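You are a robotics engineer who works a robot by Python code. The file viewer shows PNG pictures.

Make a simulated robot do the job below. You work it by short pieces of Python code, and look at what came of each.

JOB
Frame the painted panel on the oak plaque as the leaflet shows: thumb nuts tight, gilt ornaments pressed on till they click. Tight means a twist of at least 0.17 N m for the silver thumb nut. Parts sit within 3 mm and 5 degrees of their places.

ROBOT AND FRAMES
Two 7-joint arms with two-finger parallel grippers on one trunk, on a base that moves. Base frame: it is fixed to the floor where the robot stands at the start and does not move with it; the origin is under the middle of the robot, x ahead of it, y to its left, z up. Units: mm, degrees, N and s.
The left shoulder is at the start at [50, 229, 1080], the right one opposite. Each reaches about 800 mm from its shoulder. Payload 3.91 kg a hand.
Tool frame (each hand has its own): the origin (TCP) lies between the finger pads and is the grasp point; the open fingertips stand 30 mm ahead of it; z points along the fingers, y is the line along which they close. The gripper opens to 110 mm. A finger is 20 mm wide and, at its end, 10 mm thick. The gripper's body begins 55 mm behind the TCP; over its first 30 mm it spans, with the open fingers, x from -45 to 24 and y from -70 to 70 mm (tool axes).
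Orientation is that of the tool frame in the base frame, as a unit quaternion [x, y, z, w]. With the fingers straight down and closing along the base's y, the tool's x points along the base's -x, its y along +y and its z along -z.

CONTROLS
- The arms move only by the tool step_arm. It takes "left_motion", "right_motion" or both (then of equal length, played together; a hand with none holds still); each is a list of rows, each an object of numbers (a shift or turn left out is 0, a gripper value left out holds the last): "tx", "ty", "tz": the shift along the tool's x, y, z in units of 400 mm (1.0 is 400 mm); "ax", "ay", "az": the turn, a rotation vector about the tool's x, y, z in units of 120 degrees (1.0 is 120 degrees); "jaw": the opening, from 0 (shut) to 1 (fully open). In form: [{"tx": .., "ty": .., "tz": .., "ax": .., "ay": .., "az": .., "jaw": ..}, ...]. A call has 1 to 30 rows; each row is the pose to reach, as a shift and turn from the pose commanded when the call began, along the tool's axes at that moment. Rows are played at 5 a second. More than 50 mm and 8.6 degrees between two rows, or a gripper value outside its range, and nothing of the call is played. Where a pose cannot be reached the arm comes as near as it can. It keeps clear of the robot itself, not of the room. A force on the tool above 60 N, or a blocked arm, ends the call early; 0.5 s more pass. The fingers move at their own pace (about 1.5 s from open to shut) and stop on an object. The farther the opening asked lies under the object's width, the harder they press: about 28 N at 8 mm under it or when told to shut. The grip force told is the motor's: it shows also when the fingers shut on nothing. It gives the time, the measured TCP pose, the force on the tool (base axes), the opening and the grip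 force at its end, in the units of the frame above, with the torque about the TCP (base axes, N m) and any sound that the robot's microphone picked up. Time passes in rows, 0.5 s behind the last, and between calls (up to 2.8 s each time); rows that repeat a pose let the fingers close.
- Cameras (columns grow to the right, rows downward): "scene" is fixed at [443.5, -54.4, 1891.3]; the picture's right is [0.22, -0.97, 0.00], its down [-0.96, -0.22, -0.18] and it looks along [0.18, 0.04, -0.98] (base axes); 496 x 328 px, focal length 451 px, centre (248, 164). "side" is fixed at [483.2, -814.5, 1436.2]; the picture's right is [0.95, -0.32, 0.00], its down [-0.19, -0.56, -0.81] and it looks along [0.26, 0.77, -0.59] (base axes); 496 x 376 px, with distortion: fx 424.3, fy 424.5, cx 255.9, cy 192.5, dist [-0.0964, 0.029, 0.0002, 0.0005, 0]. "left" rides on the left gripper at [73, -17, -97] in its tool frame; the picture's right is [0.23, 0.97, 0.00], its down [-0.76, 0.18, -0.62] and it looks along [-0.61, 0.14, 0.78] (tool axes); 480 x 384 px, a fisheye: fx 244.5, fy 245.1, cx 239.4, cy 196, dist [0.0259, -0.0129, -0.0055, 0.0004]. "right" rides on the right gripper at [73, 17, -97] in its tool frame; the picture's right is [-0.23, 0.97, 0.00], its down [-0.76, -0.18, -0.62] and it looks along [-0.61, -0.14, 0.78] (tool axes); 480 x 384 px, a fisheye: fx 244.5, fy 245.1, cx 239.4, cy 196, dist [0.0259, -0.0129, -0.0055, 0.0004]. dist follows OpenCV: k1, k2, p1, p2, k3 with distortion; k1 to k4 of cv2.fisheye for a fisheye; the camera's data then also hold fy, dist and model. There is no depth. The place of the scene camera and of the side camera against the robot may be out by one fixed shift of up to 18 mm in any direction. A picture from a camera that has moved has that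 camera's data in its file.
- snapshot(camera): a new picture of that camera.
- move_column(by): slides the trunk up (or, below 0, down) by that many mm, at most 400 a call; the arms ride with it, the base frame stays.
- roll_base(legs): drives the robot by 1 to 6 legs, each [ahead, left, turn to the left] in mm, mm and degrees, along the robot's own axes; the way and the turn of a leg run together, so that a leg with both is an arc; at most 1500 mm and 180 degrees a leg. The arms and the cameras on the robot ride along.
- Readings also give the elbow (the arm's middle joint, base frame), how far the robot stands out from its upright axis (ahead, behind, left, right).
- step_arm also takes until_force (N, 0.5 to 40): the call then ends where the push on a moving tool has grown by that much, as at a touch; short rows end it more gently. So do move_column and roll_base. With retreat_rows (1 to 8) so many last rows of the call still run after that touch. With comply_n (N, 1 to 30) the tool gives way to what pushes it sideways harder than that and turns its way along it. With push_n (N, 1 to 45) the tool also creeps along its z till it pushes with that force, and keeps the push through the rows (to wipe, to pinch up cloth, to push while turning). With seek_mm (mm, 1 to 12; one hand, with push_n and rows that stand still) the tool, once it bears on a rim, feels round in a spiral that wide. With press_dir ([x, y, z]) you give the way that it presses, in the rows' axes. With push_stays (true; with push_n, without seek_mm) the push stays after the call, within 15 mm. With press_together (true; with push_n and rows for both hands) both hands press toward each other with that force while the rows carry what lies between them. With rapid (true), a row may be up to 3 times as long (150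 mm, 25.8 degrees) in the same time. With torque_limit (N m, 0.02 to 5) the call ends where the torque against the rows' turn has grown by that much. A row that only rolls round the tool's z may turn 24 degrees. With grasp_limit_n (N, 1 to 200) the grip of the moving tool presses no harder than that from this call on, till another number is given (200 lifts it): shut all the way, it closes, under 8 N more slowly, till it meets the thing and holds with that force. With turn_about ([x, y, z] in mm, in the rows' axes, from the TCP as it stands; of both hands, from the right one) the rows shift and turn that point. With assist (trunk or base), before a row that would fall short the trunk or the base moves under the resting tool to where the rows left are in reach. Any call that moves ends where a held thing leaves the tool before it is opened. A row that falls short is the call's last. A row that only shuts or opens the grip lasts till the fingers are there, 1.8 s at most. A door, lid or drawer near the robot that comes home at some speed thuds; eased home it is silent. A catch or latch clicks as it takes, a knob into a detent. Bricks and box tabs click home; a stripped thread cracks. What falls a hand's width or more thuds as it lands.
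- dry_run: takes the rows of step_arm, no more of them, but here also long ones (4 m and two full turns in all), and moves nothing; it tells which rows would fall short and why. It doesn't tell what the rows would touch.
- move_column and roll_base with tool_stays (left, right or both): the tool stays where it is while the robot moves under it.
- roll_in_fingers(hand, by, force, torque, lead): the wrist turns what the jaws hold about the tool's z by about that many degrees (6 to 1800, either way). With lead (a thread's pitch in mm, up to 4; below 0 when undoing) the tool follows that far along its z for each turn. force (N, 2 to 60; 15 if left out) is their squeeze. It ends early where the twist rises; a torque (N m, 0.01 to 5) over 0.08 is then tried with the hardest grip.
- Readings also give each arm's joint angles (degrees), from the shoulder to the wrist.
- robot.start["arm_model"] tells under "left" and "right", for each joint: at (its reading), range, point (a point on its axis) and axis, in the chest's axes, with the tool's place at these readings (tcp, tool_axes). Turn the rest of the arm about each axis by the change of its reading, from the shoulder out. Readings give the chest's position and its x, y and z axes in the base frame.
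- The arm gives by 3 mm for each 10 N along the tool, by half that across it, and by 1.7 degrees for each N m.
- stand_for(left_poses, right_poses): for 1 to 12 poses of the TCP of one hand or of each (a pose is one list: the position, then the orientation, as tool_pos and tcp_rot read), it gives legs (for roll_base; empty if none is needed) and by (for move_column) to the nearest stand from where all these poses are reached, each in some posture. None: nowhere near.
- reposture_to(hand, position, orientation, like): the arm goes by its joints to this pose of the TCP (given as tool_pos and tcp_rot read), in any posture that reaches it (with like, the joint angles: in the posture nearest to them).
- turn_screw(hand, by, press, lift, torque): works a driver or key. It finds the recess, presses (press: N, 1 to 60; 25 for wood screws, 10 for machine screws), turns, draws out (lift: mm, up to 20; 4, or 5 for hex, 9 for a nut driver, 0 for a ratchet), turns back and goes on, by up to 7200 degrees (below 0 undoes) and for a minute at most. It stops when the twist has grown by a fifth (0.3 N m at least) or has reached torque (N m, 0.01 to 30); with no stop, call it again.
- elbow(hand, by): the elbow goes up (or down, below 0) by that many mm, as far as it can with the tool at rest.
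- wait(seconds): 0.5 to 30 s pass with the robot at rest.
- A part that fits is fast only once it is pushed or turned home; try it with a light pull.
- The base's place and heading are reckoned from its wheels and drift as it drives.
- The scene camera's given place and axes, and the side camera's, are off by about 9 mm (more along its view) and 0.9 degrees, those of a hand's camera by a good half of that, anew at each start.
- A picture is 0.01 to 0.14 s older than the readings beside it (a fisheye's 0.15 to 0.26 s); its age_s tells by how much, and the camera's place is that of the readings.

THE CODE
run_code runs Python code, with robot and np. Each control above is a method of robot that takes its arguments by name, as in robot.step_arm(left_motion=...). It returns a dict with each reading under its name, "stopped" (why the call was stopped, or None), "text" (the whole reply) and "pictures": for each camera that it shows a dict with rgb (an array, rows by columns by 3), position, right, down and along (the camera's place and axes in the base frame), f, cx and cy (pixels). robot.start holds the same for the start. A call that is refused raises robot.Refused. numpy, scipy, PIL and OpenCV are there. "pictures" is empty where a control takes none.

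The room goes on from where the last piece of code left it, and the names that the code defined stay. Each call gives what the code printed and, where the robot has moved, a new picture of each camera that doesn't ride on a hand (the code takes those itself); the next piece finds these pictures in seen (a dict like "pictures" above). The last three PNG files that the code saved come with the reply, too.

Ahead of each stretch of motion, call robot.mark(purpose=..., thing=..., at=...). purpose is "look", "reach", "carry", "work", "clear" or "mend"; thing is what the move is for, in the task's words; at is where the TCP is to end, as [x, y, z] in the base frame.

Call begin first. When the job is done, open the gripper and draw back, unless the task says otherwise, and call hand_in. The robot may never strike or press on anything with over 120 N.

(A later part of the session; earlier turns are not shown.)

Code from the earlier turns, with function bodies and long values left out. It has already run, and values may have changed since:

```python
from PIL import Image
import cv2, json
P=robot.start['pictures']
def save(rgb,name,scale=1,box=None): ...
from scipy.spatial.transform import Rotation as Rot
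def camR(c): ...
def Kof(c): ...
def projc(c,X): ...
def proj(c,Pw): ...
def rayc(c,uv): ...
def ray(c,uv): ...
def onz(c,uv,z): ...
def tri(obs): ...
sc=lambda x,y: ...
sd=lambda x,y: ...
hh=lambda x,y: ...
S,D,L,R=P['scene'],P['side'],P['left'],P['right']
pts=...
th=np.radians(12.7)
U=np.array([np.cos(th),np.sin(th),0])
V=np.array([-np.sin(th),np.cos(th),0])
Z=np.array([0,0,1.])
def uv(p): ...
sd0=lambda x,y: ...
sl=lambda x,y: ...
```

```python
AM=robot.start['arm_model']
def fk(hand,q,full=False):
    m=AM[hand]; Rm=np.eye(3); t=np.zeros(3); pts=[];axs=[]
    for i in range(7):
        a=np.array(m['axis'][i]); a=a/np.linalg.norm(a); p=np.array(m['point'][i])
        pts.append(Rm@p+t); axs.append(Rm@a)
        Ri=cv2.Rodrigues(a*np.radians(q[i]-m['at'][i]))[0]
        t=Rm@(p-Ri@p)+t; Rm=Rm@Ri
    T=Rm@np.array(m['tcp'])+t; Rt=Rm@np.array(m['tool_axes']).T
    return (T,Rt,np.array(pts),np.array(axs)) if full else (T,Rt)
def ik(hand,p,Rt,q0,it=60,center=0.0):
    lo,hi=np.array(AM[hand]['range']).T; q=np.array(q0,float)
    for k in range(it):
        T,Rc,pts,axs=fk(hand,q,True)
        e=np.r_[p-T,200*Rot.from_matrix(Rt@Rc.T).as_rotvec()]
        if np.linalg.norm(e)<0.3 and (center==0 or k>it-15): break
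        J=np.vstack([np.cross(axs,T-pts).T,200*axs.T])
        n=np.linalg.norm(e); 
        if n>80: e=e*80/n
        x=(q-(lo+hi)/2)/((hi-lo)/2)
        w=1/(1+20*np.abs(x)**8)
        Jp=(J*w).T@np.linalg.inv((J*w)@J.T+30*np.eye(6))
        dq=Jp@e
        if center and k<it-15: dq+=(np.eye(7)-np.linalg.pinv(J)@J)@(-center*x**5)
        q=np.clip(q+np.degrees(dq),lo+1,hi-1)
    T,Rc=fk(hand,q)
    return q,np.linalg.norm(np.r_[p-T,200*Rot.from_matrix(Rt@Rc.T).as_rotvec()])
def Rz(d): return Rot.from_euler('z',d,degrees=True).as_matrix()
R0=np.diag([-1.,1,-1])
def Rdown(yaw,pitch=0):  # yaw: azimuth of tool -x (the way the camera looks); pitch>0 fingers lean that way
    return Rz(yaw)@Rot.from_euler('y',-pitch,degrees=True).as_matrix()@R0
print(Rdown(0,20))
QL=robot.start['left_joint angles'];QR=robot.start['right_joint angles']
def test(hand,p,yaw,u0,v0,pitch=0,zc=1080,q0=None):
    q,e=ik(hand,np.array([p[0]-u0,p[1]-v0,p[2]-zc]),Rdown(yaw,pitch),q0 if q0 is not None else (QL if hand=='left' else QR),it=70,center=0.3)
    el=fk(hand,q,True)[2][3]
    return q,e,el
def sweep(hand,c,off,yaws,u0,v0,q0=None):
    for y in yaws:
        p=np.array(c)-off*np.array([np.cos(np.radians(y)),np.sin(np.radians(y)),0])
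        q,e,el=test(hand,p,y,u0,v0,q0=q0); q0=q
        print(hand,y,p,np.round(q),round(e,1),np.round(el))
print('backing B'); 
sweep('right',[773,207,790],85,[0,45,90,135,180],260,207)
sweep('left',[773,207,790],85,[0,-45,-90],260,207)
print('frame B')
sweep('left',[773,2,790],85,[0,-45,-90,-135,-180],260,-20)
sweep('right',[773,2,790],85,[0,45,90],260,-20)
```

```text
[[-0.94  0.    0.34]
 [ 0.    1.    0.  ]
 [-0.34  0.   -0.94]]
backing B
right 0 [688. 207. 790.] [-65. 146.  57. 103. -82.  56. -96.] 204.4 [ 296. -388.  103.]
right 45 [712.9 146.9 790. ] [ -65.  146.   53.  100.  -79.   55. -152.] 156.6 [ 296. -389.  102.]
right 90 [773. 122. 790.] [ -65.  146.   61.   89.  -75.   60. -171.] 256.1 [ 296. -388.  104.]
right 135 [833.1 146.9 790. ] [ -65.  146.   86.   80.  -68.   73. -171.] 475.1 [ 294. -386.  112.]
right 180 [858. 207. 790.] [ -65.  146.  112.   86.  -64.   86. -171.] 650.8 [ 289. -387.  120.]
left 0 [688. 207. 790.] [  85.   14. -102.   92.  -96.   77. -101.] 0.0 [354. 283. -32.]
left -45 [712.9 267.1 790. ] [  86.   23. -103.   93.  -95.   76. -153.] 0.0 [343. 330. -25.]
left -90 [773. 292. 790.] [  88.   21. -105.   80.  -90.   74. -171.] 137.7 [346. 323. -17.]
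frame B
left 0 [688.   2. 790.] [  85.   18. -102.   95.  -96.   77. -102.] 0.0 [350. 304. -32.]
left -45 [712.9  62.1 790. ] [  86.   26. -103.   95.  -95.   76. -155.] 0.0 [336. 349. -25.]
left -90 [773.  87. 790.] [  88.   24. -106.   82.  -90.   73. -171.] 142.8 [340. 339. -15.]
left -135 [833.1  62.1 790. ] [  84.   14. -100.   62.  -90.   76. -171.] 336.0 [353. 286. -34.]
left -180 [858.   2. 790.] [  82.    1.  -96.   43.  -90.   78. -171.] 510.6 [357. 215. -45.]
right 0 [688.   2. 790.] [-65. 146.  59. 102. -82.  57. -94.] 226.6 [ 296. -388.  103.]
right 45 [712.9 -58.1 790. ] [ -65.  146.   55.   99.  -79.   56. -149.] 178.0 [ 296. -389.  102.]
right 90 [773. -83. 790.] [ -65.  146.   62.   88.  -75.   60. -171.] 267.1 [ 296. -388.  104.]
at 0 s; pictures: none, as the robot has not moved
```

```python
QF=np.array([80,30,-90,90,90,-80,60.])
def testb(hand,p,yaw,st,pitch=0,zc=1080,q0=None):
    Rb=Rz(st[2]); pr=Rb.T@np.array([p[0]-st[0],p[1]-st[1],p[2]-zc])
    q,e=ik(hand,pr,Rb.T@Rdown(yaw,pitch),QF if q0 is None else q0,it=70,center=0.3)
    pts=fk(hand,q,True)[2]
    return q,e,pts
def segd(a,b,c,d):
    t=np.linspace(0,1,25)[:,None]; A=a+(b-a)*t; B=c+(d-c)*t
    return np.linalg.norm(A[:,None]-B[None],axis=2).min()
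def pair(c,yl,st,off=85,show=True):
    d=np.array([np.cos(np.radians(yl)),np.sin(np.radians(yl)),0])
    ql,el,pl=testb('left',np.array(c)-off*d,yl,st); qr,er,pr=testb('right',np.array(c)+off*d,yl+180,st)
    print(c,yl,st,'L',np.round(ql).astype(int),round(el,1),'R',np.round(qr).astype(int),round(er,1),'forearm gap',round(segd(pl[3],pl[5],pr[3],pr[5])))
for st in [(260,200,0),(280,160,0),(220,80,30),(240,110,20),(250,140,10)]:
    pair([773,207,790],0,st)
for st in [(260,40,0),(220,80,30),(240,60,20),(240,0,20)]:
    pair([596,207,790],0,st); pair([665,-238,820],-90,st)
for st in [(260,-150,0),(270,-100,0),(260,-50,0)]:
    pair([596,2,790],-180,st);pair([773,2,790],-180,st); pair([665,-238,820],-90,st)
for p,pi in [((780,-390,990),30),((845,-355,785),0),((845,-275,785),0),((805,-490,785),0),((595,-385,785),0),((520,-480,785),0),((750,-180,820),0),((585,-190,820),0)]:
    q,e,pts=testb('right',p,0,(260,-150,0),pi); print(p,np.round(q),round(e,1),np.round(pts[3]))
```

```text
[773, 207, 790] 0 (260, 200, 0) L [ 80  16 -96  93  80 -82  78] 0.0 R [ 64 -22  39  40 -50 -95 171] 167.2 forearm gap 137
[773, 207, 790] 0 (280, 160, 0) L [ 80  24 -97 102  79 -82  80] 0.0 R [ 59 -22  28  45 -44 -99 171] 204.1 forearm gap 172
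[773, 207, 790] 0 (220, 80, 30) L [ 77 -12 -91  56  79 -84  39] 0.0 R [  78   21  -85   47   81  -83 -124] 0.0 forearm gap 135
[773, 207, 790] 0 (240, 110, 20) L [ 79   2 -94  75  81 -83  54] 0.0 R [  78   10  -85   42   80  -83 -127] 0.0 forearm gap 129
[773, 207, 790] 0 (250, 140, 10) L [ 80  12 -95  87  81 -82  66] 0.0 R [  78   -4  -83   30   78  -83 -136] 0.0 forearm gap 110
[596, 207, 790] 0 (260, 40, 0) L [ 69  53 -96 143  65 -86  91] 0.0 R [  28  -22  -10   74  -41 -114  171] 306.8 forearm gap 276
[665, -238, 820] -90 (260, 40, 0) L [ 80 -22 -92  57  82 -86 -11] 0.0 R [ 71  74 -81 109  82 -83 -54] 0.0 forearm gap 170
[596, 207, 790] 0 (220, 80, 30) L [  81    9 -101  109   78  -81   71] 0.0 R [ 79  33 -94  96  80 -82 -86] 0.0 forearm gap 170
[665, -238, 820] -90 (220, 80, 30) L [ 72 -22 -90  38  72 -91 -26] 386.5 R [ 54 121 -86 112  98 -58 -71] 0.0 forearm gap 515
[596, 207, 790] 0 (240, 60, 20) L [  80   25 -101  122   74  -82   80] 0.0 R [ 80  14 -95  85  81 -82 -89] 0.0 forearm gap 170
[665, -238, 820] -90 (240, 60, 20) L [ 76 -22 -90  39  76 -88 -25] 269.7 R [ 50 108 -73 116  91 -66 -61] 0.0 forearm gap 408
[596, 207, 790] 0 (240, 0, 20) L [ 78  37 -99 125  73 -83  70] 0.0 R [ 79   3 -93  70  81 -83 -92] 0.0 forearm gap 169
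[665, -238, 820] -90 (240, 0, 20) L [ 77 -22 -90  45  77 -88 -27] 173.4 R [ 50 102 -70 122  86 -70 -48] 0.0 forearm gap 320
[596, 2, 790] -180 (260, -150, 0) L [  22  -22    7  108  -35 -114  162] 76.9 R [ 76 -14 -99  95  76 -86 110] 0.0 forearm gap 93
[773, 2, 790] -180 (260, -150, 0) L [  57  -22   30   54  -38 -102  171] 4.7 R [ 77 -14 -92  61  79 -85  76] 0.0 forearm gap 28
[665, -238, 820] -90 (260, -150, 0) L [ 86  15 -98  98  84 -82  -6] 0.0 R [ 82  47 -94 114  81 -83 -22] 0.0 forearm gap 170
[596, 2, 790] -180 (270, -100, 0) L [  18  -22   -3  108  -33 -114  171] 79.8 R [  78   -6 -101  107   76  -84  115] 0.0 forearm gap 99
[773, 2, 790] -180 (270, -100, 0) L [  55  -22   27   55  -38 -102  171] 56.1 R [ 79  -4 -95  76  80 -83  81] 0.0 forearm gap 44
[665, -238, 820] -90 (270, -100, 0) L [ 85   6 -97  92  85 -82  -3] 0.0 R [ 79  56 -91 117  80 -84 -28] 0.0 forearm gap 170
[596, 2, 790] -180 (260, -50, 0) L [  20  -22   -6  101  -35 -114  171] 106.4 R [  80    3 -102  115   75  -83  114] 0.0 forearm gap 115
[773, 2, 790] -180 (260, -50, 0) L [ 60 -22  34  46 -45 -98 171] 108.5 R [ 80   5 -96  84  80 -82  80] 0.0 forearm gap 82
[665, -238, 820] -90 (260, -50, 0) L [ 84  -3 -96  81  85 -84  -6] 0.0 R [ 77  63 -88 114  81 -84 -38] 0.0 forearm gap 170
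(780, -390, 990) [ 98.  55. -86. 110.  73. -81.  55.] 0.0 [ 241. -473.   28.]
(845, -355, 785) [ 77.  27. -86.  61.  81. -83.  34.] 0.0 [ 327. -354.  -64.]
(845, -275, 785) [ 77.  17. -87.  57.  80. -83.  40.] 0.0 [ 345. -301.  -65.]
(805, -490, 785) [ 74.  47. -84.  72.  82. -82.  24.] 0.0 [ 267. -444.  -59.]
(595, -385, 785) [ 67.  63. -87. 128.  71. -83.  66.] 0.0 [ 195. -497.  -60.]
(520, -480, 785) [ 45.  90. -72. 138.  70. -73.  51.] 0.0 [  67. -539.   -8.]
(750, -180, 820) [ 84.  16. -94.  82.  85. -83.  66.] 0.0 [ 352. -294.  -34.]
(585, -190, 820) [  86.   24. -100.  120.   81.  -82.   97.] 0.0 [ 340. -337.  -24.]
at 0 s; pictures: none, as the robot has not moved
```

```python
RT=Rz(12.7)   # table frame -> base frame
def tb(p): return RT@np.array(p,float)
def quat(Rm): return Rot.from_matrix(Rm).as_quat().tolist()
ST={'r':robot.start}
def show(r,hands=('left','right')):
    ST['r']=r
    print('t',r.get('time_s'),'stopped:',r['stopped'],'base',r.get('robot x, y, heading'),'chest',r.get('chest position'))
    for h in hands:
        Rm=RT.T@Rot.from_quat(r[h+'_tcp_rot']).as_matrix()
        print(' ',h,'uvz',uv(r[h+'_tool_pos']),'yaw',round(np.degrees(np.arctan2(-Rm[1,0],-Rm[0,0])),1),'zax',np.round(Rm[:,2],3).tolist(),'F',RT.T@np.array(r[h+'_force']),'M',RT.T@np.array(r[h+'_moment']),'w',r[h+'_gripper_width'],'g',r[h+'_finger_force'],'q',np.round(r[h+'_joint angles']).astype(int).tolist())
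    known=('time_s','left_','right_','trunk travel','robot x','stands out','chest ')
    for l in r['text'].split('\n'):
        if not l.startswith(known): print('  |',l)
robot.mark(purpose='reach',thing='black spacer',at=tb([845,-355,785]).tolist())
try:
    r=robot.reposture_to(hand='right',position=[520,-241,990],orientation=quat(Rdown(0,30)),like=[98,55,-86,110,73,-81,55])
    show(r); print(r['text'])
except robot.Refused as e: print('refused',e)
```

```text
t 4.8 stopped: None base [-4.4, 0.2, -0.2] chest [0.3, 0.1, 1082.0]
  left uvz [ 414.18   38.89 1020.4 ] yaw -12.7 zax [0.0, 0.0, -1.0] F [-0.31 -1.37 -0.5 ] M [-0.    0.03 -0.02] w 110.4 g 0.0 q [98, 38, -76, 110, -77, 106, -105]
  right uvz [ 454.44 -350.58  989.6 ] yaw -12.7 zax [0.49, -0.108, -0.865] F [ 0.05  1.12 -0.2 ] M [-0.01  0.    0.05] w 109.7 g 0.1 q [95, 56, -82, 110, 72, -82, 55]
time_s: 4.8
left_tool_pos: [395.5, 129.0, 1020.4]
left_tcp_rot: [0.0, 1.0, 0.0, 0.0]
left_force: [0.0, -1.4, -0.5]
left_moment: [-0.01, 0.03, -0.02]
left_gripper_width: 110.4
left_finger_force: 0.0
left_joint angles: [98.4, 37.5, -75.6, 110.1, -76.6, 105.8, -104.7]
left_elbow: [305.0, 402.3, 1124.4]
right_tool_pos: [520.4, -242.1, 989.6]
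right_tcp_rot: [0.0, 0.966, 0.001, 0.26]
right_force: [-0.2, 1.1, -0.2]
right_moment: [-0.01, 0.0, 0.05]
right_gripper_width: 109.7
right_finger_force: 0.1
right_joint angles: [94.7, 55.6, -82.3, 110.3, 72.0, -82.4, 55.0]
right_elbow: [242.1, -473.8, 1099.2]
trunk travel left (down, up): [-300.0, 203.0]
robot x, y, heading: [-4.4, 0.2, -0.2]
stands out: [543.0, 295.0, 466.0, 538.0]
chest position: [0.3, 0.1, 1082.0]
chest axes: [[1.0, 0.0, 0.0002], [0.0, 1.0, 0.0001], [-0.0002, -0.0001, 1.0]]
at 5 s; pictures: scene, side
```

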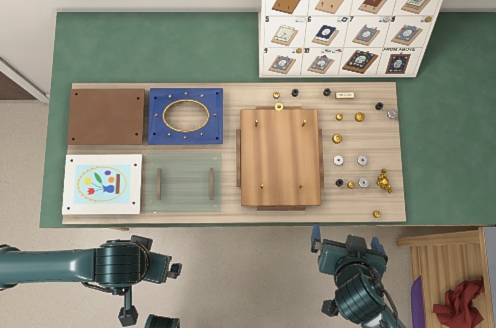

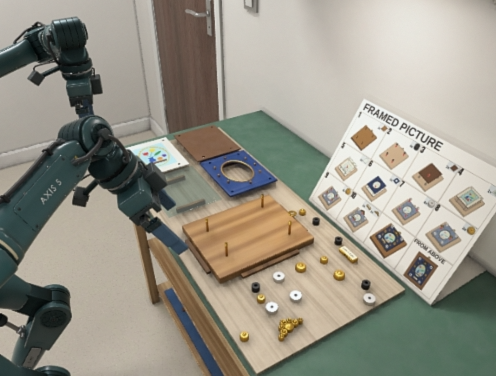

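```python
SH={}
EPOCH=[0]
def pose(h,r=None):
    r=r or ST['r']; return np.array(r[h+'_tool_pos'],float),Rot.from_quat(r[h+'_tcp_rot']).as_matrix()
def snap(cam,name):
    c=robot.snapshot(camera=cam)['pictures'][cam]
    c=dict(c); c['cam']=cam; c['epoch']=EPOCH[0]
    if cam in('left','right'): c['tp'],c['tR']=pose(cam); c['w']=ST['r'][cam+'_gripper_width']
    SH[name]=c; return c
for cam in ('left','right','scene','side'):
    c=dict(P[cam]); c['cam']=cam; c['epoch']=0
    if cam in('left','right'): c['tp'],c['tR']=pose(cam,robot.start)
    SH[cam[:2]+'0']=c
c=snap('right','r1'); save(c['rgb'],'a.png',3)
print(c['position'], c['tR'].T@(c['position']-c['tp']), camR(c)@c['tR'])
c=SH['ri0'];print(c['position'], c['tR'].T@(c['position']-c['tp']), camR(c)@c['tR'])
save(seen['side']['rgb'],'b.png',5,(0,180,200,376))
```

```text
[ 408.8 -223.7 1036.4] [ 73.04  18.55 -96.46] [[-0.23  0.97  0.  ]
 [-0.76 -0.18 -0.62]
 [-0.61 -0.14  0.78]]
[ 331.7 -270.2 1115.1] [ 72.24  17.04 -94.81] [[-0.23  0.97  0.  ]
 [-0.76 -0.18 -0.62]
 [-0.61 -0.14  0.78]]
at 5 s; pictures: a.png, b.png
```

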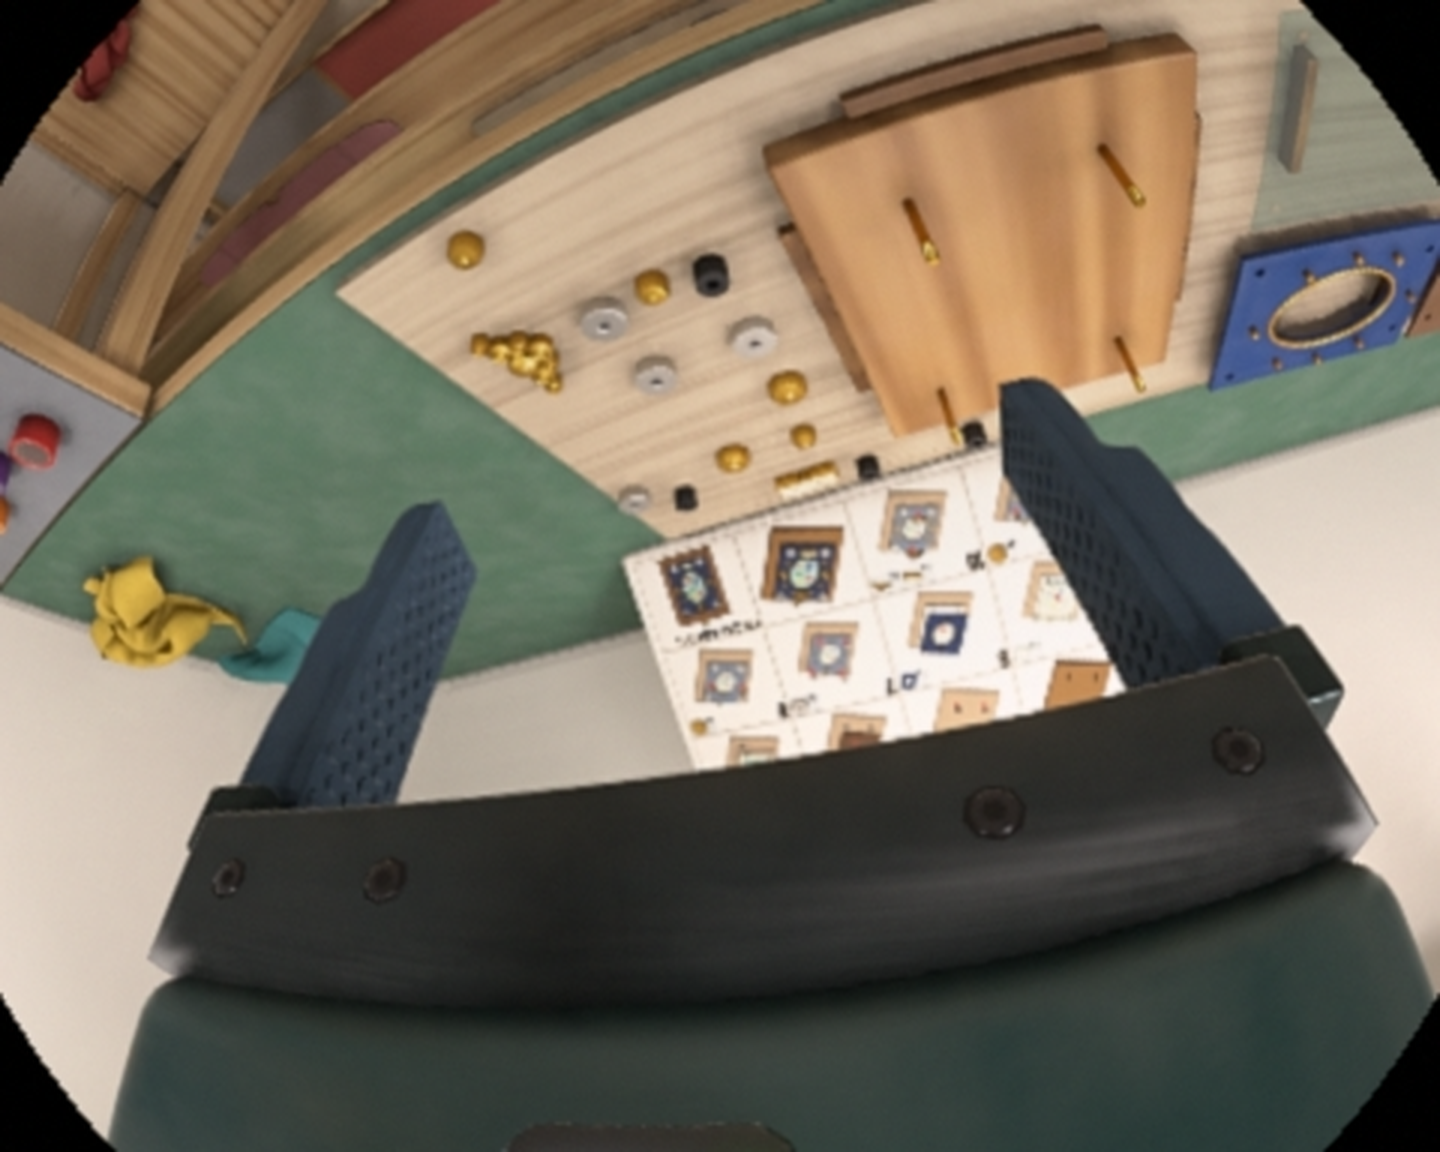

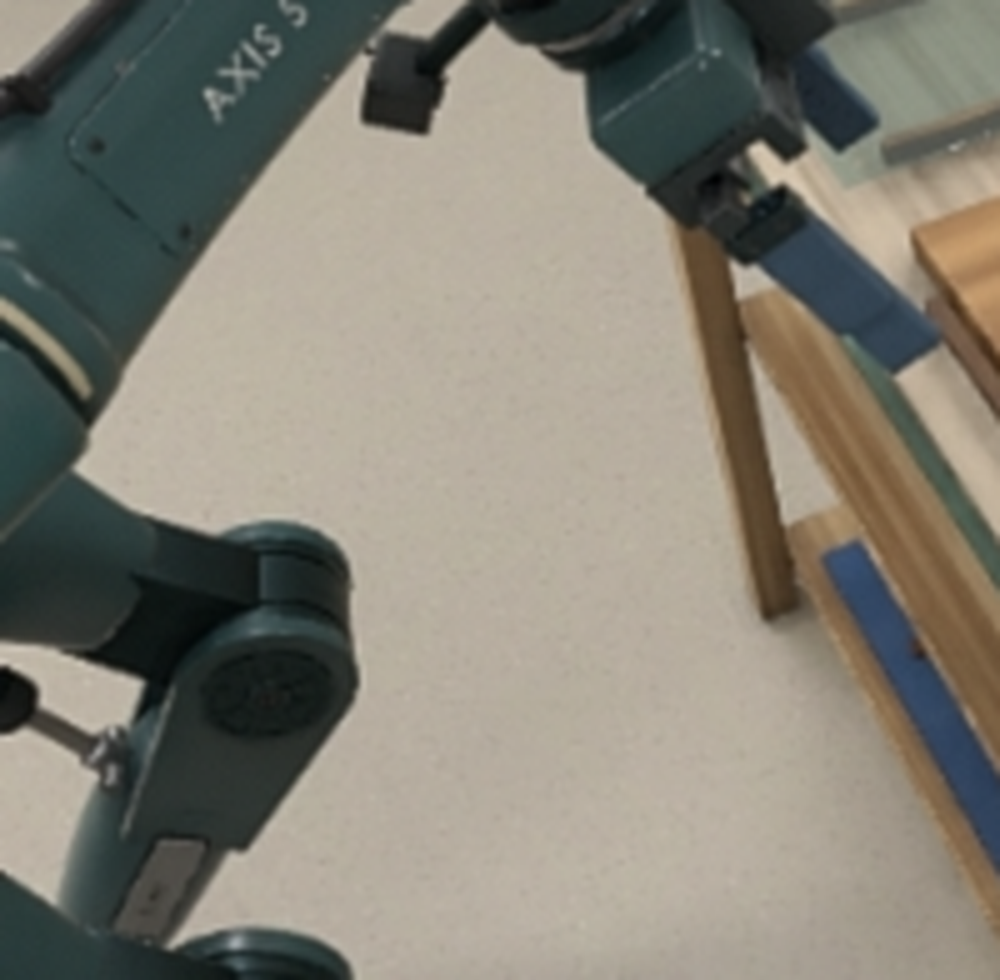

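```python
def leg_to(u0,v0,yaw):
    x,y,h=ST['r']['robot x, y, heading']
    tgt=tb([u0,v0,0]); d=Rz(h).T@(tgt-np.array([x,y,0])); t=yaw+12.7-h
    s=np.sinc(np.radians(t)/2/np.pi); l=Rz(-t/2)@d/s
    return [round(float(l[0]),1),round(float(l[1]),1),round(float(t),2)]
lg=leg_to(255,-150,0); print(lg)
r=robot.roll_base(legs=[lg]); show(r); EPOCH[0]+=1
print(r['stands out'],r['pictures'].keys())
c=snap('right','r2'); save(c['rgb'],'a.png',3)
c=snap('left','l2'); save(c['rgb'],'b.png',3)
```

```text
[275.2, -121.3, 12.9]
t 7.1 stopped: None base [282.4, -86.2, 13.5] chest [283.9, -84.8, 1081.1]
  left uvz [ 653.28  -13.66 1020.3 ] yaw 0.6 zax [0.0, 0.0, -1.0] F [ 0.62  0.48 -1.1 ] M [-0.    0.03 -0.03] w 110.4 g 0.2 q [98, 38, -76, 110, -77, 106, -105]
  right uvz [ 780.18 -380.74  990.4 ] yaw 0.5 zax [0.502, 0.005, -0.865] F [ 0.71 -0.47  0.3 ] M [-0.02  0.    0.  ] w 109.7 g 0.0 q [95, 56, -82, 110, 72, -82, 55]
[544.0, 295.0, 466.0, 538.0] dict_keys([])
at 7 s; pictures: scene, side, a.png, b.png
```

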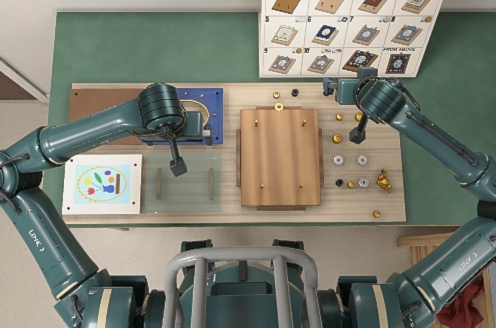

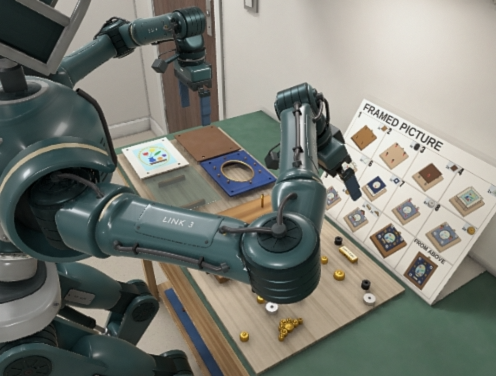

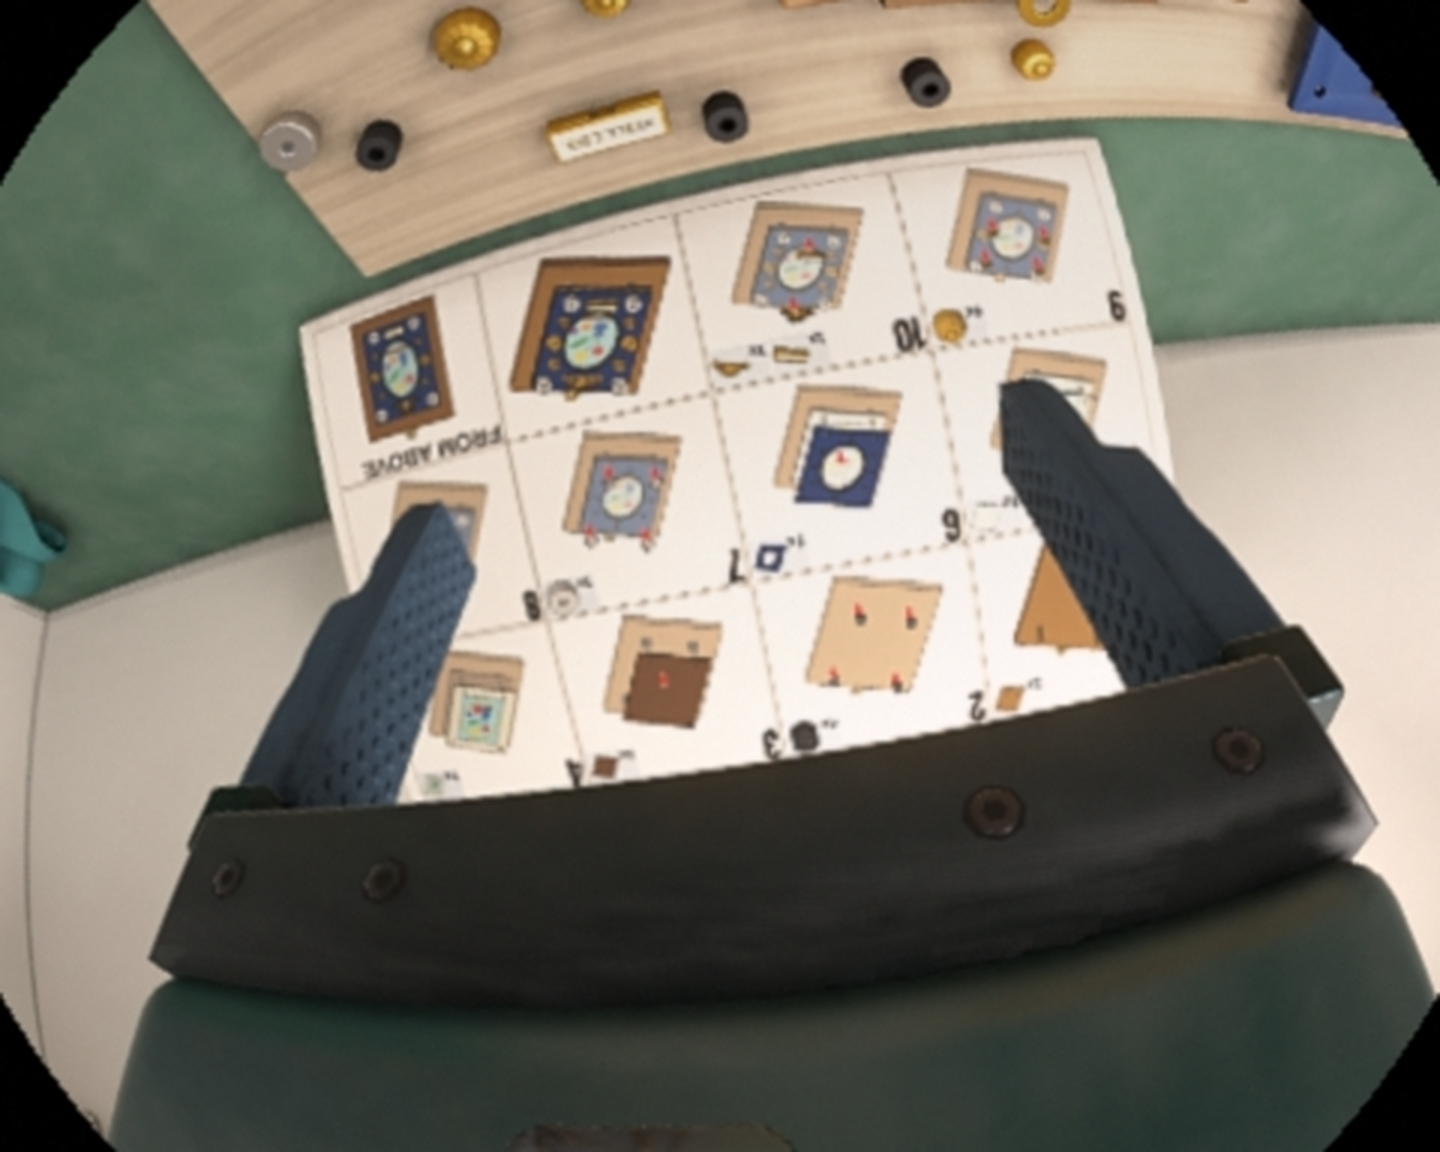

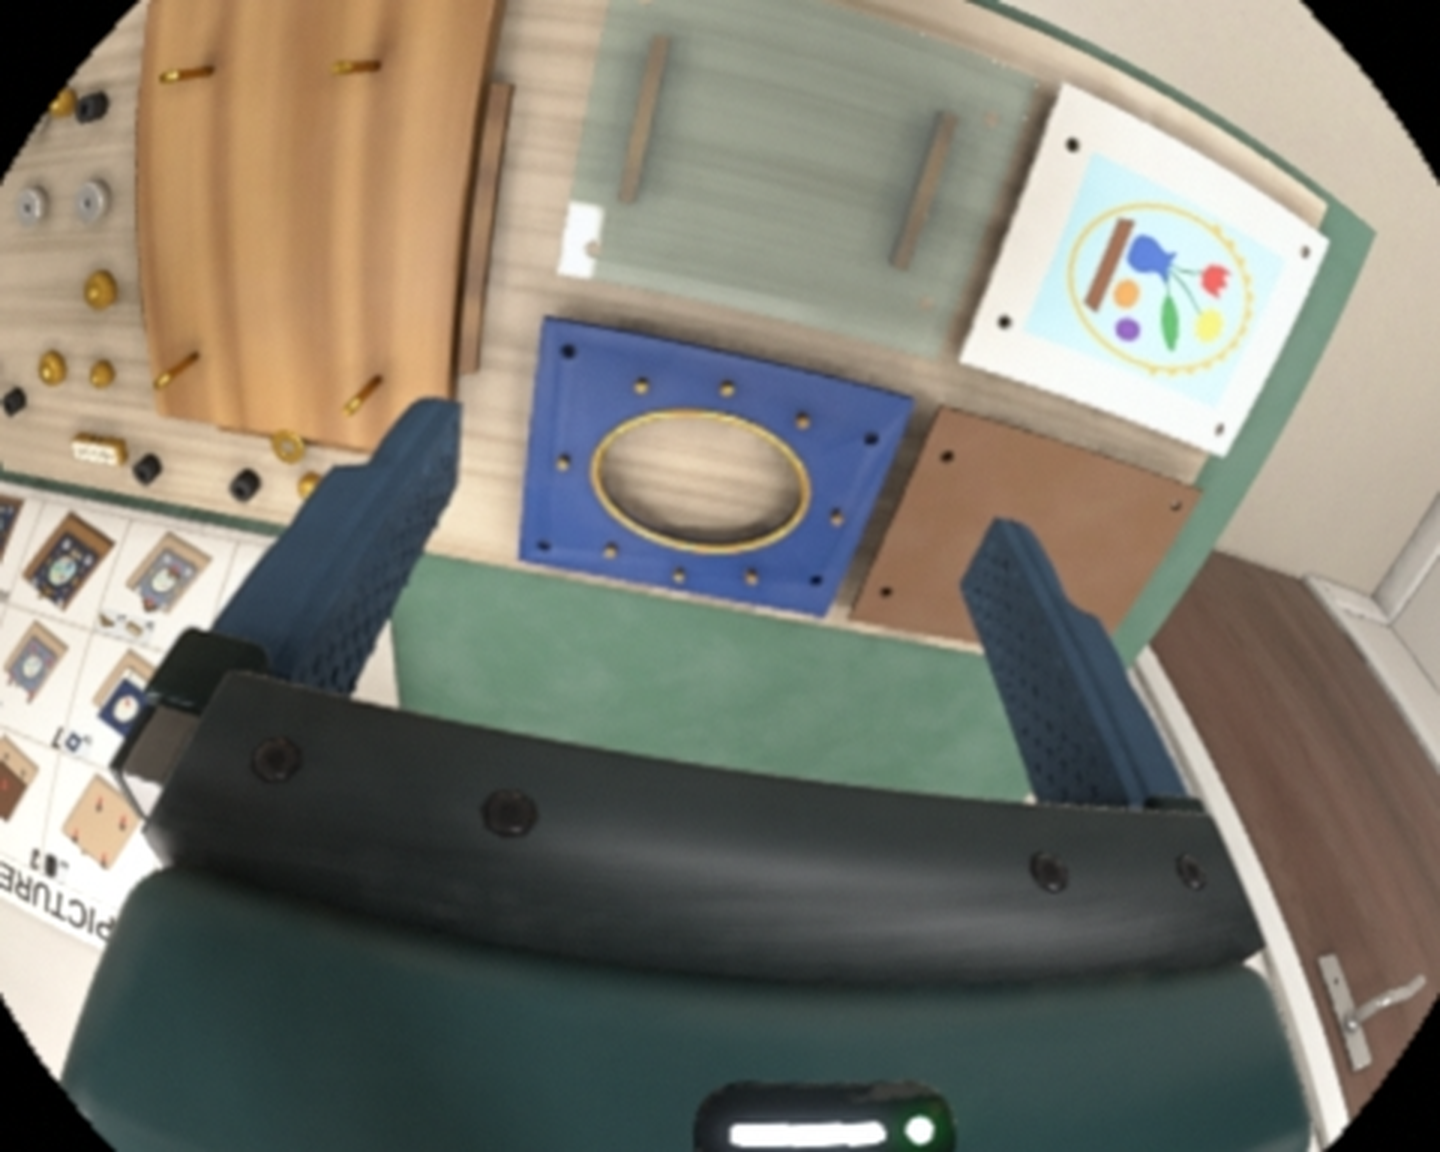

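```python
from scipy.spatial.transform import Slerp
CAMP={'left':np.array([73,-17,-97.]),'right':np.array([73,17,-97.])}
CMD={}
def sync(h): CMD[h]=pose(h)
sync('left');sync('right')
def TP(p,yaw=0,pitch=0): return tb(p),RT@Rdown(yaw,pitch)
def mkrow(base,p,Rm,jaw=None):
    t=base[1].T@(p-base[0])/400; a=np.degrees(Rot.from_matrix(base[1].T@Rm).as_rotvec())/120
    d=dict(tx=float(t[0]),ty=float(t[1]),tz=float(t[2]),ax=float(a[0]),ay=float(a[1]),az=float(a[2]))
    if jaw is not None: d['jaw']=float(np.clip(jaw/110,0,1))
    return d
def path(start,wps,v=36,w=7.0,n=None,rnd=25):
    # smooth path through waypoints (corners rounded), eased at both ends; returns list of (p,R)
    ps=[start[0]]+[x[0] for x in wps]; Rs=Rot.from_matrix([start[1]]+[x[1] for x in wps])
    seg=[max(np.linalg.norm(ps[i+1]-ps[i]),np.degrees((Rs[i].inv()*Rs[i+1]).magnitude())*v/w,1e-3) for i in range(len(wps))]
    s=np.r_[0,np.cumsum(seg)]; Lt=s[-1]; ps=np.array(ps); sl_=Slerp(s,Rs)
    if n is None: n=int(np.ceil(Lt/v*1.25))+1
    t=np.linspace(0,1,201); vel=np.minimum(1,np.minimum(t,1-t)/0.2+0.12); c=np.r_[0,np.cumsum((vel[1:]+vel[:-1])/2)]; c/=c[-1]
    out=[]
    for k in range(1,n+1):
        x=np.interp(k/n,t,c)*Lt; hw=min(rnd,x,Lt-x); xs=x+np.linspace(-hw,hw,9)
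        p=np.array([np.interp(xs,s,ps[:,j]).mean() for j in range(3)])
        out.append((p,sl_(min(x,Lt)).as_matrix()))
    return out
def play(paths,jaw=None,dry=False,quiet=False,**kw):
    args={}
    for h,pl in paths.items():
        j=None if jaw is None else (jaw.get(h) if isinstance(jaw,dict) else jaw)
        args[h+'_motion']=[mkrow(CMD[h],p,Rm,(j[i] if isinstance(j,(list,np.ndarray)) else j)) for i,(p,Rm) in enumerate(pl)]
    if dry:
        r=robot.dry_run(**args); print(r['text']); return r
    r=robot.step_arm(**args,**kw); ST['r']=r
    if not quiet: show(r,tuple(paths))
    for h,pl in paths.items():
        CMD[h]=pl[-1]; m=pose(h); e=m[0]-CMD[h][0]
        if r['stopped'] or kw.get('push_n') or kw.get('comply_n') or np.linalg.norm(e)>5: sync(h); print('  resync',h,uv(e))
        elif not quiet: print('  meas-cmd',h,uv(e),np.degrees(Rot.from_matrix(m[1]@CMD[h][1].T).as_rotvec()))
    return r
def go(h,wps,jaw=None,v=36,w=7.0,n=None,rnd=25,**kw):
    return play({h:path(CMD[h],wps,v,w,n,rnd)},jaw,**kw)
_snap=snap
def snap(cam,name):
    c=_snap(cam,name)
    if cam in CMD:
        c['cp'],c['cR']=CMD[cam]
        print('  ',name,'camTCP-reading',uv(c['position']-c['tR']@CAMP[cam]-c['tp']))
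    return c
def rect(c,org,ex,ey,w,h,s):
    xs,ys=np.meshgrid((np.arange(int(w*s))+.5)/s,(np.arange(int(h*s))+.5)/s)
    Pw=np.array(org)+xs.reshape(-1,1)*np.array(ex)+ys.reshape(-1,1)*np.array(ey)
    q=proj(c,Pw).astype(np.float32)
    return cv2.remap(np.ascontiguousarray(c['rgb']),q[:,0].reshape(xs.shape),q[:,1].reshape(xs.shape),cv2.INTER_CUBIC)
r=go('right',[TP([855,-400,868],0,28)])
c=snap('right','r3'); save(c['rgb'],'a.png',3)
up=0.5*U+0.866*Z
im=rect(c,tb([889,-170,745])+up*230,-V,-up,450,240,3.5); save(im,'b.png')
```

```text
t 9.0 stopped: None base [287.2, -80.9, 13.1] chest [283.6, -83.2, 1080.5]
  right uvz [ 856.53 -399.48  867.9 ] yaw -0.1 zax [0.474, 0.002, -0.88] F [ 0.53  0.09 -0.6 ] M [ 0.02 -0.01 -0.02] w 109.7 g 0.1 q [83, 48, -88, 90, 65, -66, 48]
  | right joints allow a turn about the tool's z of: [130.0, -220.0]
  meas-cmd right [ 1.53  0.52 -0.1 ] [ 0.18 -0.28 -0.  ]
   r3 camTCP-reading [-0.82  0.95 -0.21]
at 9 s; pictures: scene, side, a.png, b.png
```

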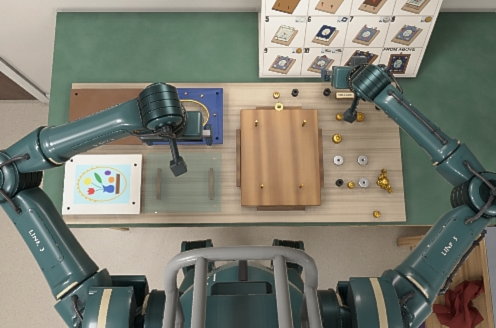

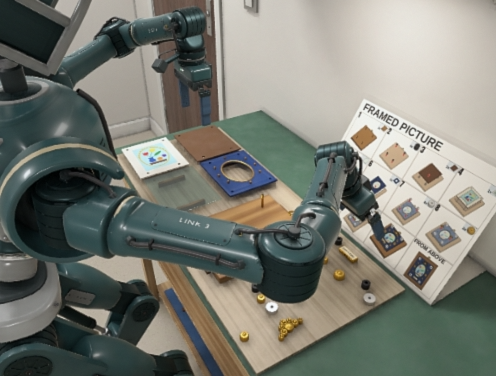

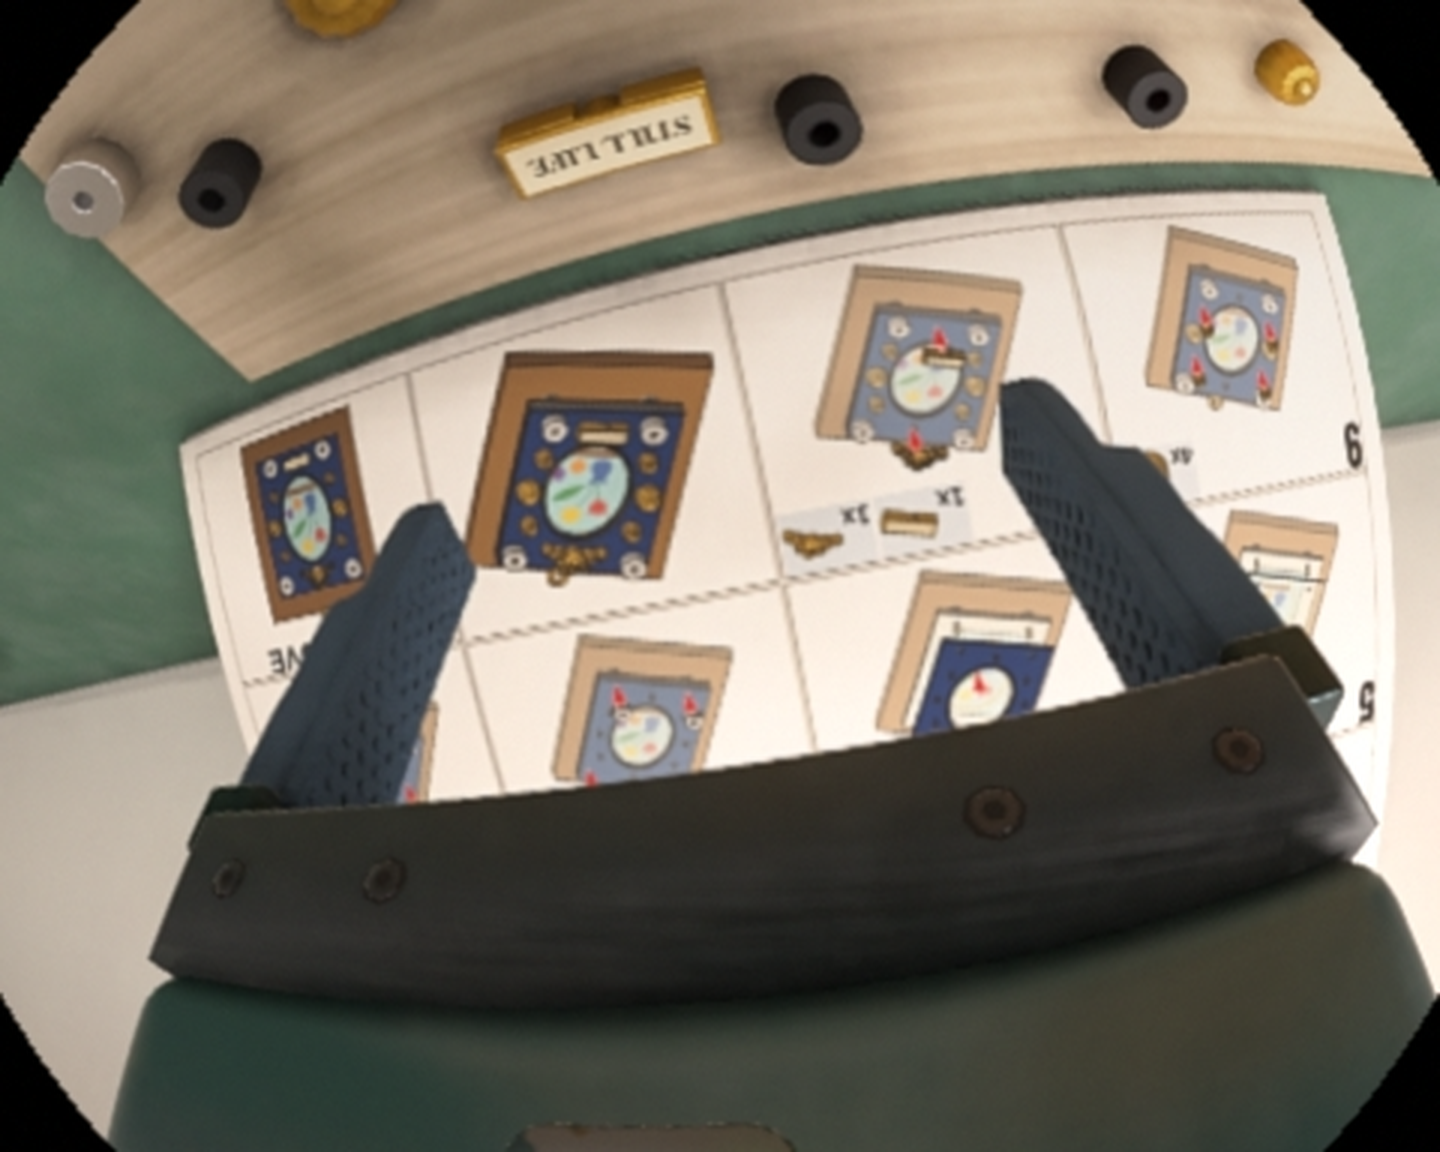

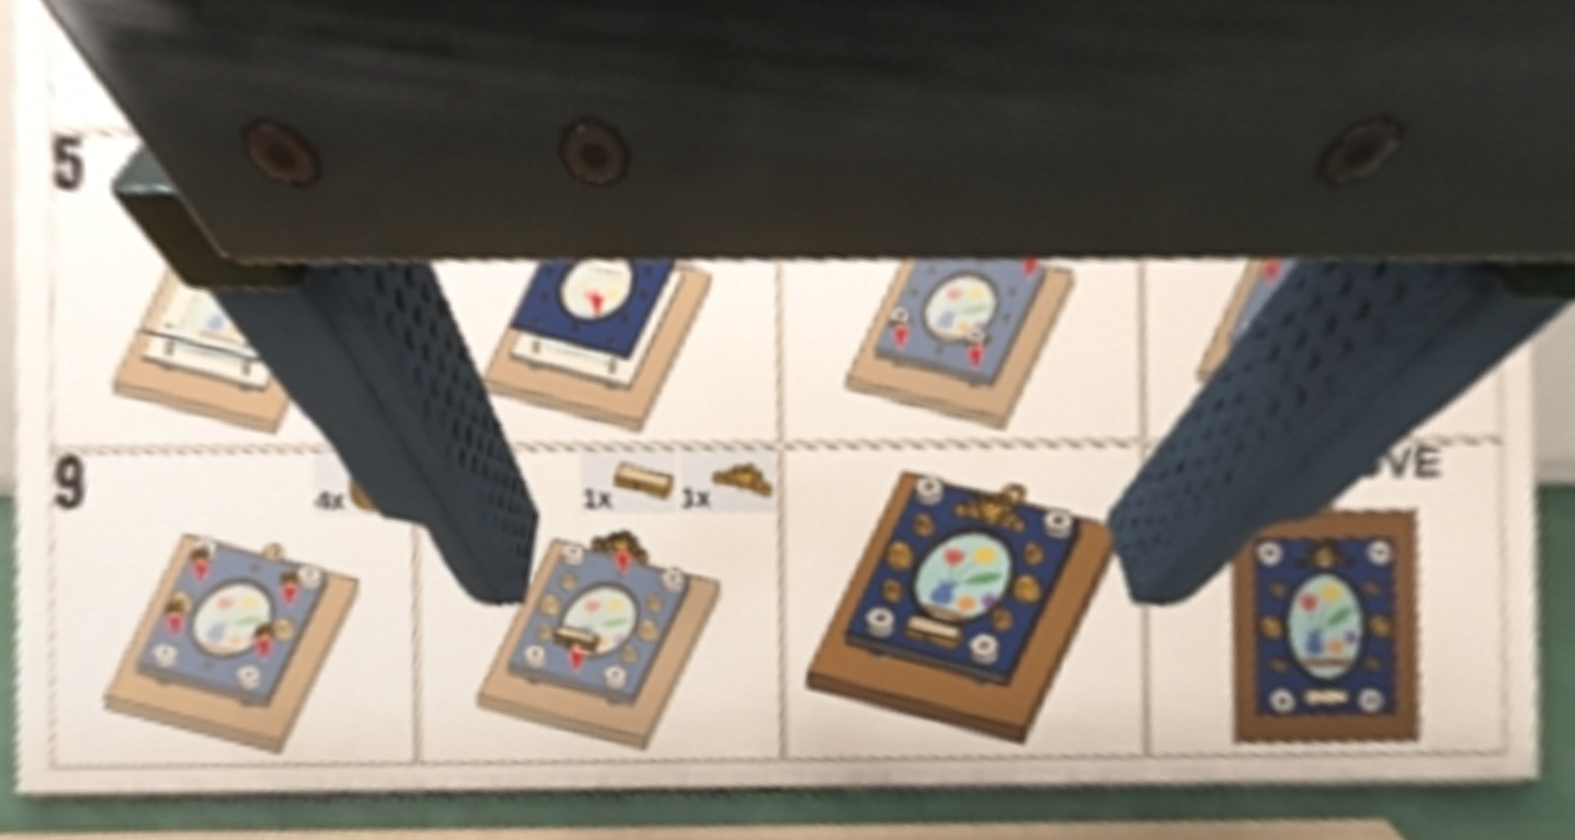

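```python
from PIL import ImageDraw
im=rect(SH['r2'],tb([889,-170,745])+up*330,-V,-up,450,340,3.2); save(im,'a.png')
def view(c,box,s,lines=(),pts=(),grid=0,gain=1.0):
    rgb=np.asarray(c['rgb']).astype(float)
    if gain!=1: rgb=255*(rgb/255)**(1/gain)
    im=Image.fromarray(rgb.clip(0,255).astype(np.uint8)).crop(box).resize((int((box[2]-box[0])*s),int((box[3]-box[1])*s)),Image.BICUBIC)
    d=ImageDraw.Draw(im); f=lambda q:((q[0]+.5-box[0])*s,(q[1]+.5-box[1])*s)
    if grid:
        for x in range(-(-box[0]//grid)*grid,box[2],grid):
            X=f((x,0))[0]; d.line([(X,0),(X,8)],fill='cyan'); d.text((X+2,8),str(x),fill='cyan')
            for y in range(-(-box[1]//grid)*grid,box[3],grid):
                Y=f((0,y))[1]; d.line([(X-2,Y),(X+2,Y)],fill='cyan'); d.line([(X,Y-2),(X,Y+2)],fill='cyan')
        for y in range(-(-box[1]//grid)*grid,box[3],grid):
            Y=f((0,y))[1]; d.text((2,Y-5),str(y),fill='cyan')
    for l in lines: d.line([f(q) for q in l],fill='red',width=1)
    for q in pts:
        X,Y=f(q); d.line([(X-5,Y),(X+5,Y)],fill='lime'); d.line([(X,Y-5),(X,Y+5)],fill='lime')
    return im
def tile(ims,name,cols=None):
    cols=cols or len(ims); w=max(i.width for i in ims); h=max(i.height for i in ims); rows=-(-len(ims)//cols)
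    T=Image.new('RGB',(w*cols+4*(cols-1),h*rows+4*(rows-1)),'white')
    for k,i in enumerate(ims): T.paste(i,((k%cols)*(w+4),(k//cols)*(h+4)))
    T.save(name)
def toolcam(h):
    c=SH['ri0' if h=='right' else 'le0']; M=camR(c)@c['tR']
    d={k:c[k] for k in('f','fy','cx','cy','dist','model')}; d.update(position=CAMP[h].copy(),right=M[0],down=M[1],along=M[2]); return d
TC={h:toolcam(h) for h in('left','right')}
def poly(ps,n=12):
    ps=np.array(ps,float); return np.vstack([np.linspace(ps[i],ps[i+1],n) for i in range(len(ps)-1)])
def fingerlines(h,w):
    return [proj(TC[h],poly([[10,s*w/2,-45],[10,s*w/2,30],[-10,s*w/2,30],[-10,s*w/2,-45]])) for s in(1,-1)]
fl=fingerlines('right',110)
tile([view(SH['r3'],(70,150,180,280),7,fl,grid=10,gain=1.6),view(SH['r3'],(320,110,430,240),7,fl,grid=10,gain=1.6)],'b.png')
fl=fingerlines('left',110)
tile([view(SH['l2'],(60,115,170,245),7,fl,grid=10,gain=1.6),view(SH['l2'],(305,155,415,285),7,fl,grid=10,gain=1.6)],'c.png')
```

```text
at 9 s; pictures: a.png, b.png, c.png
```

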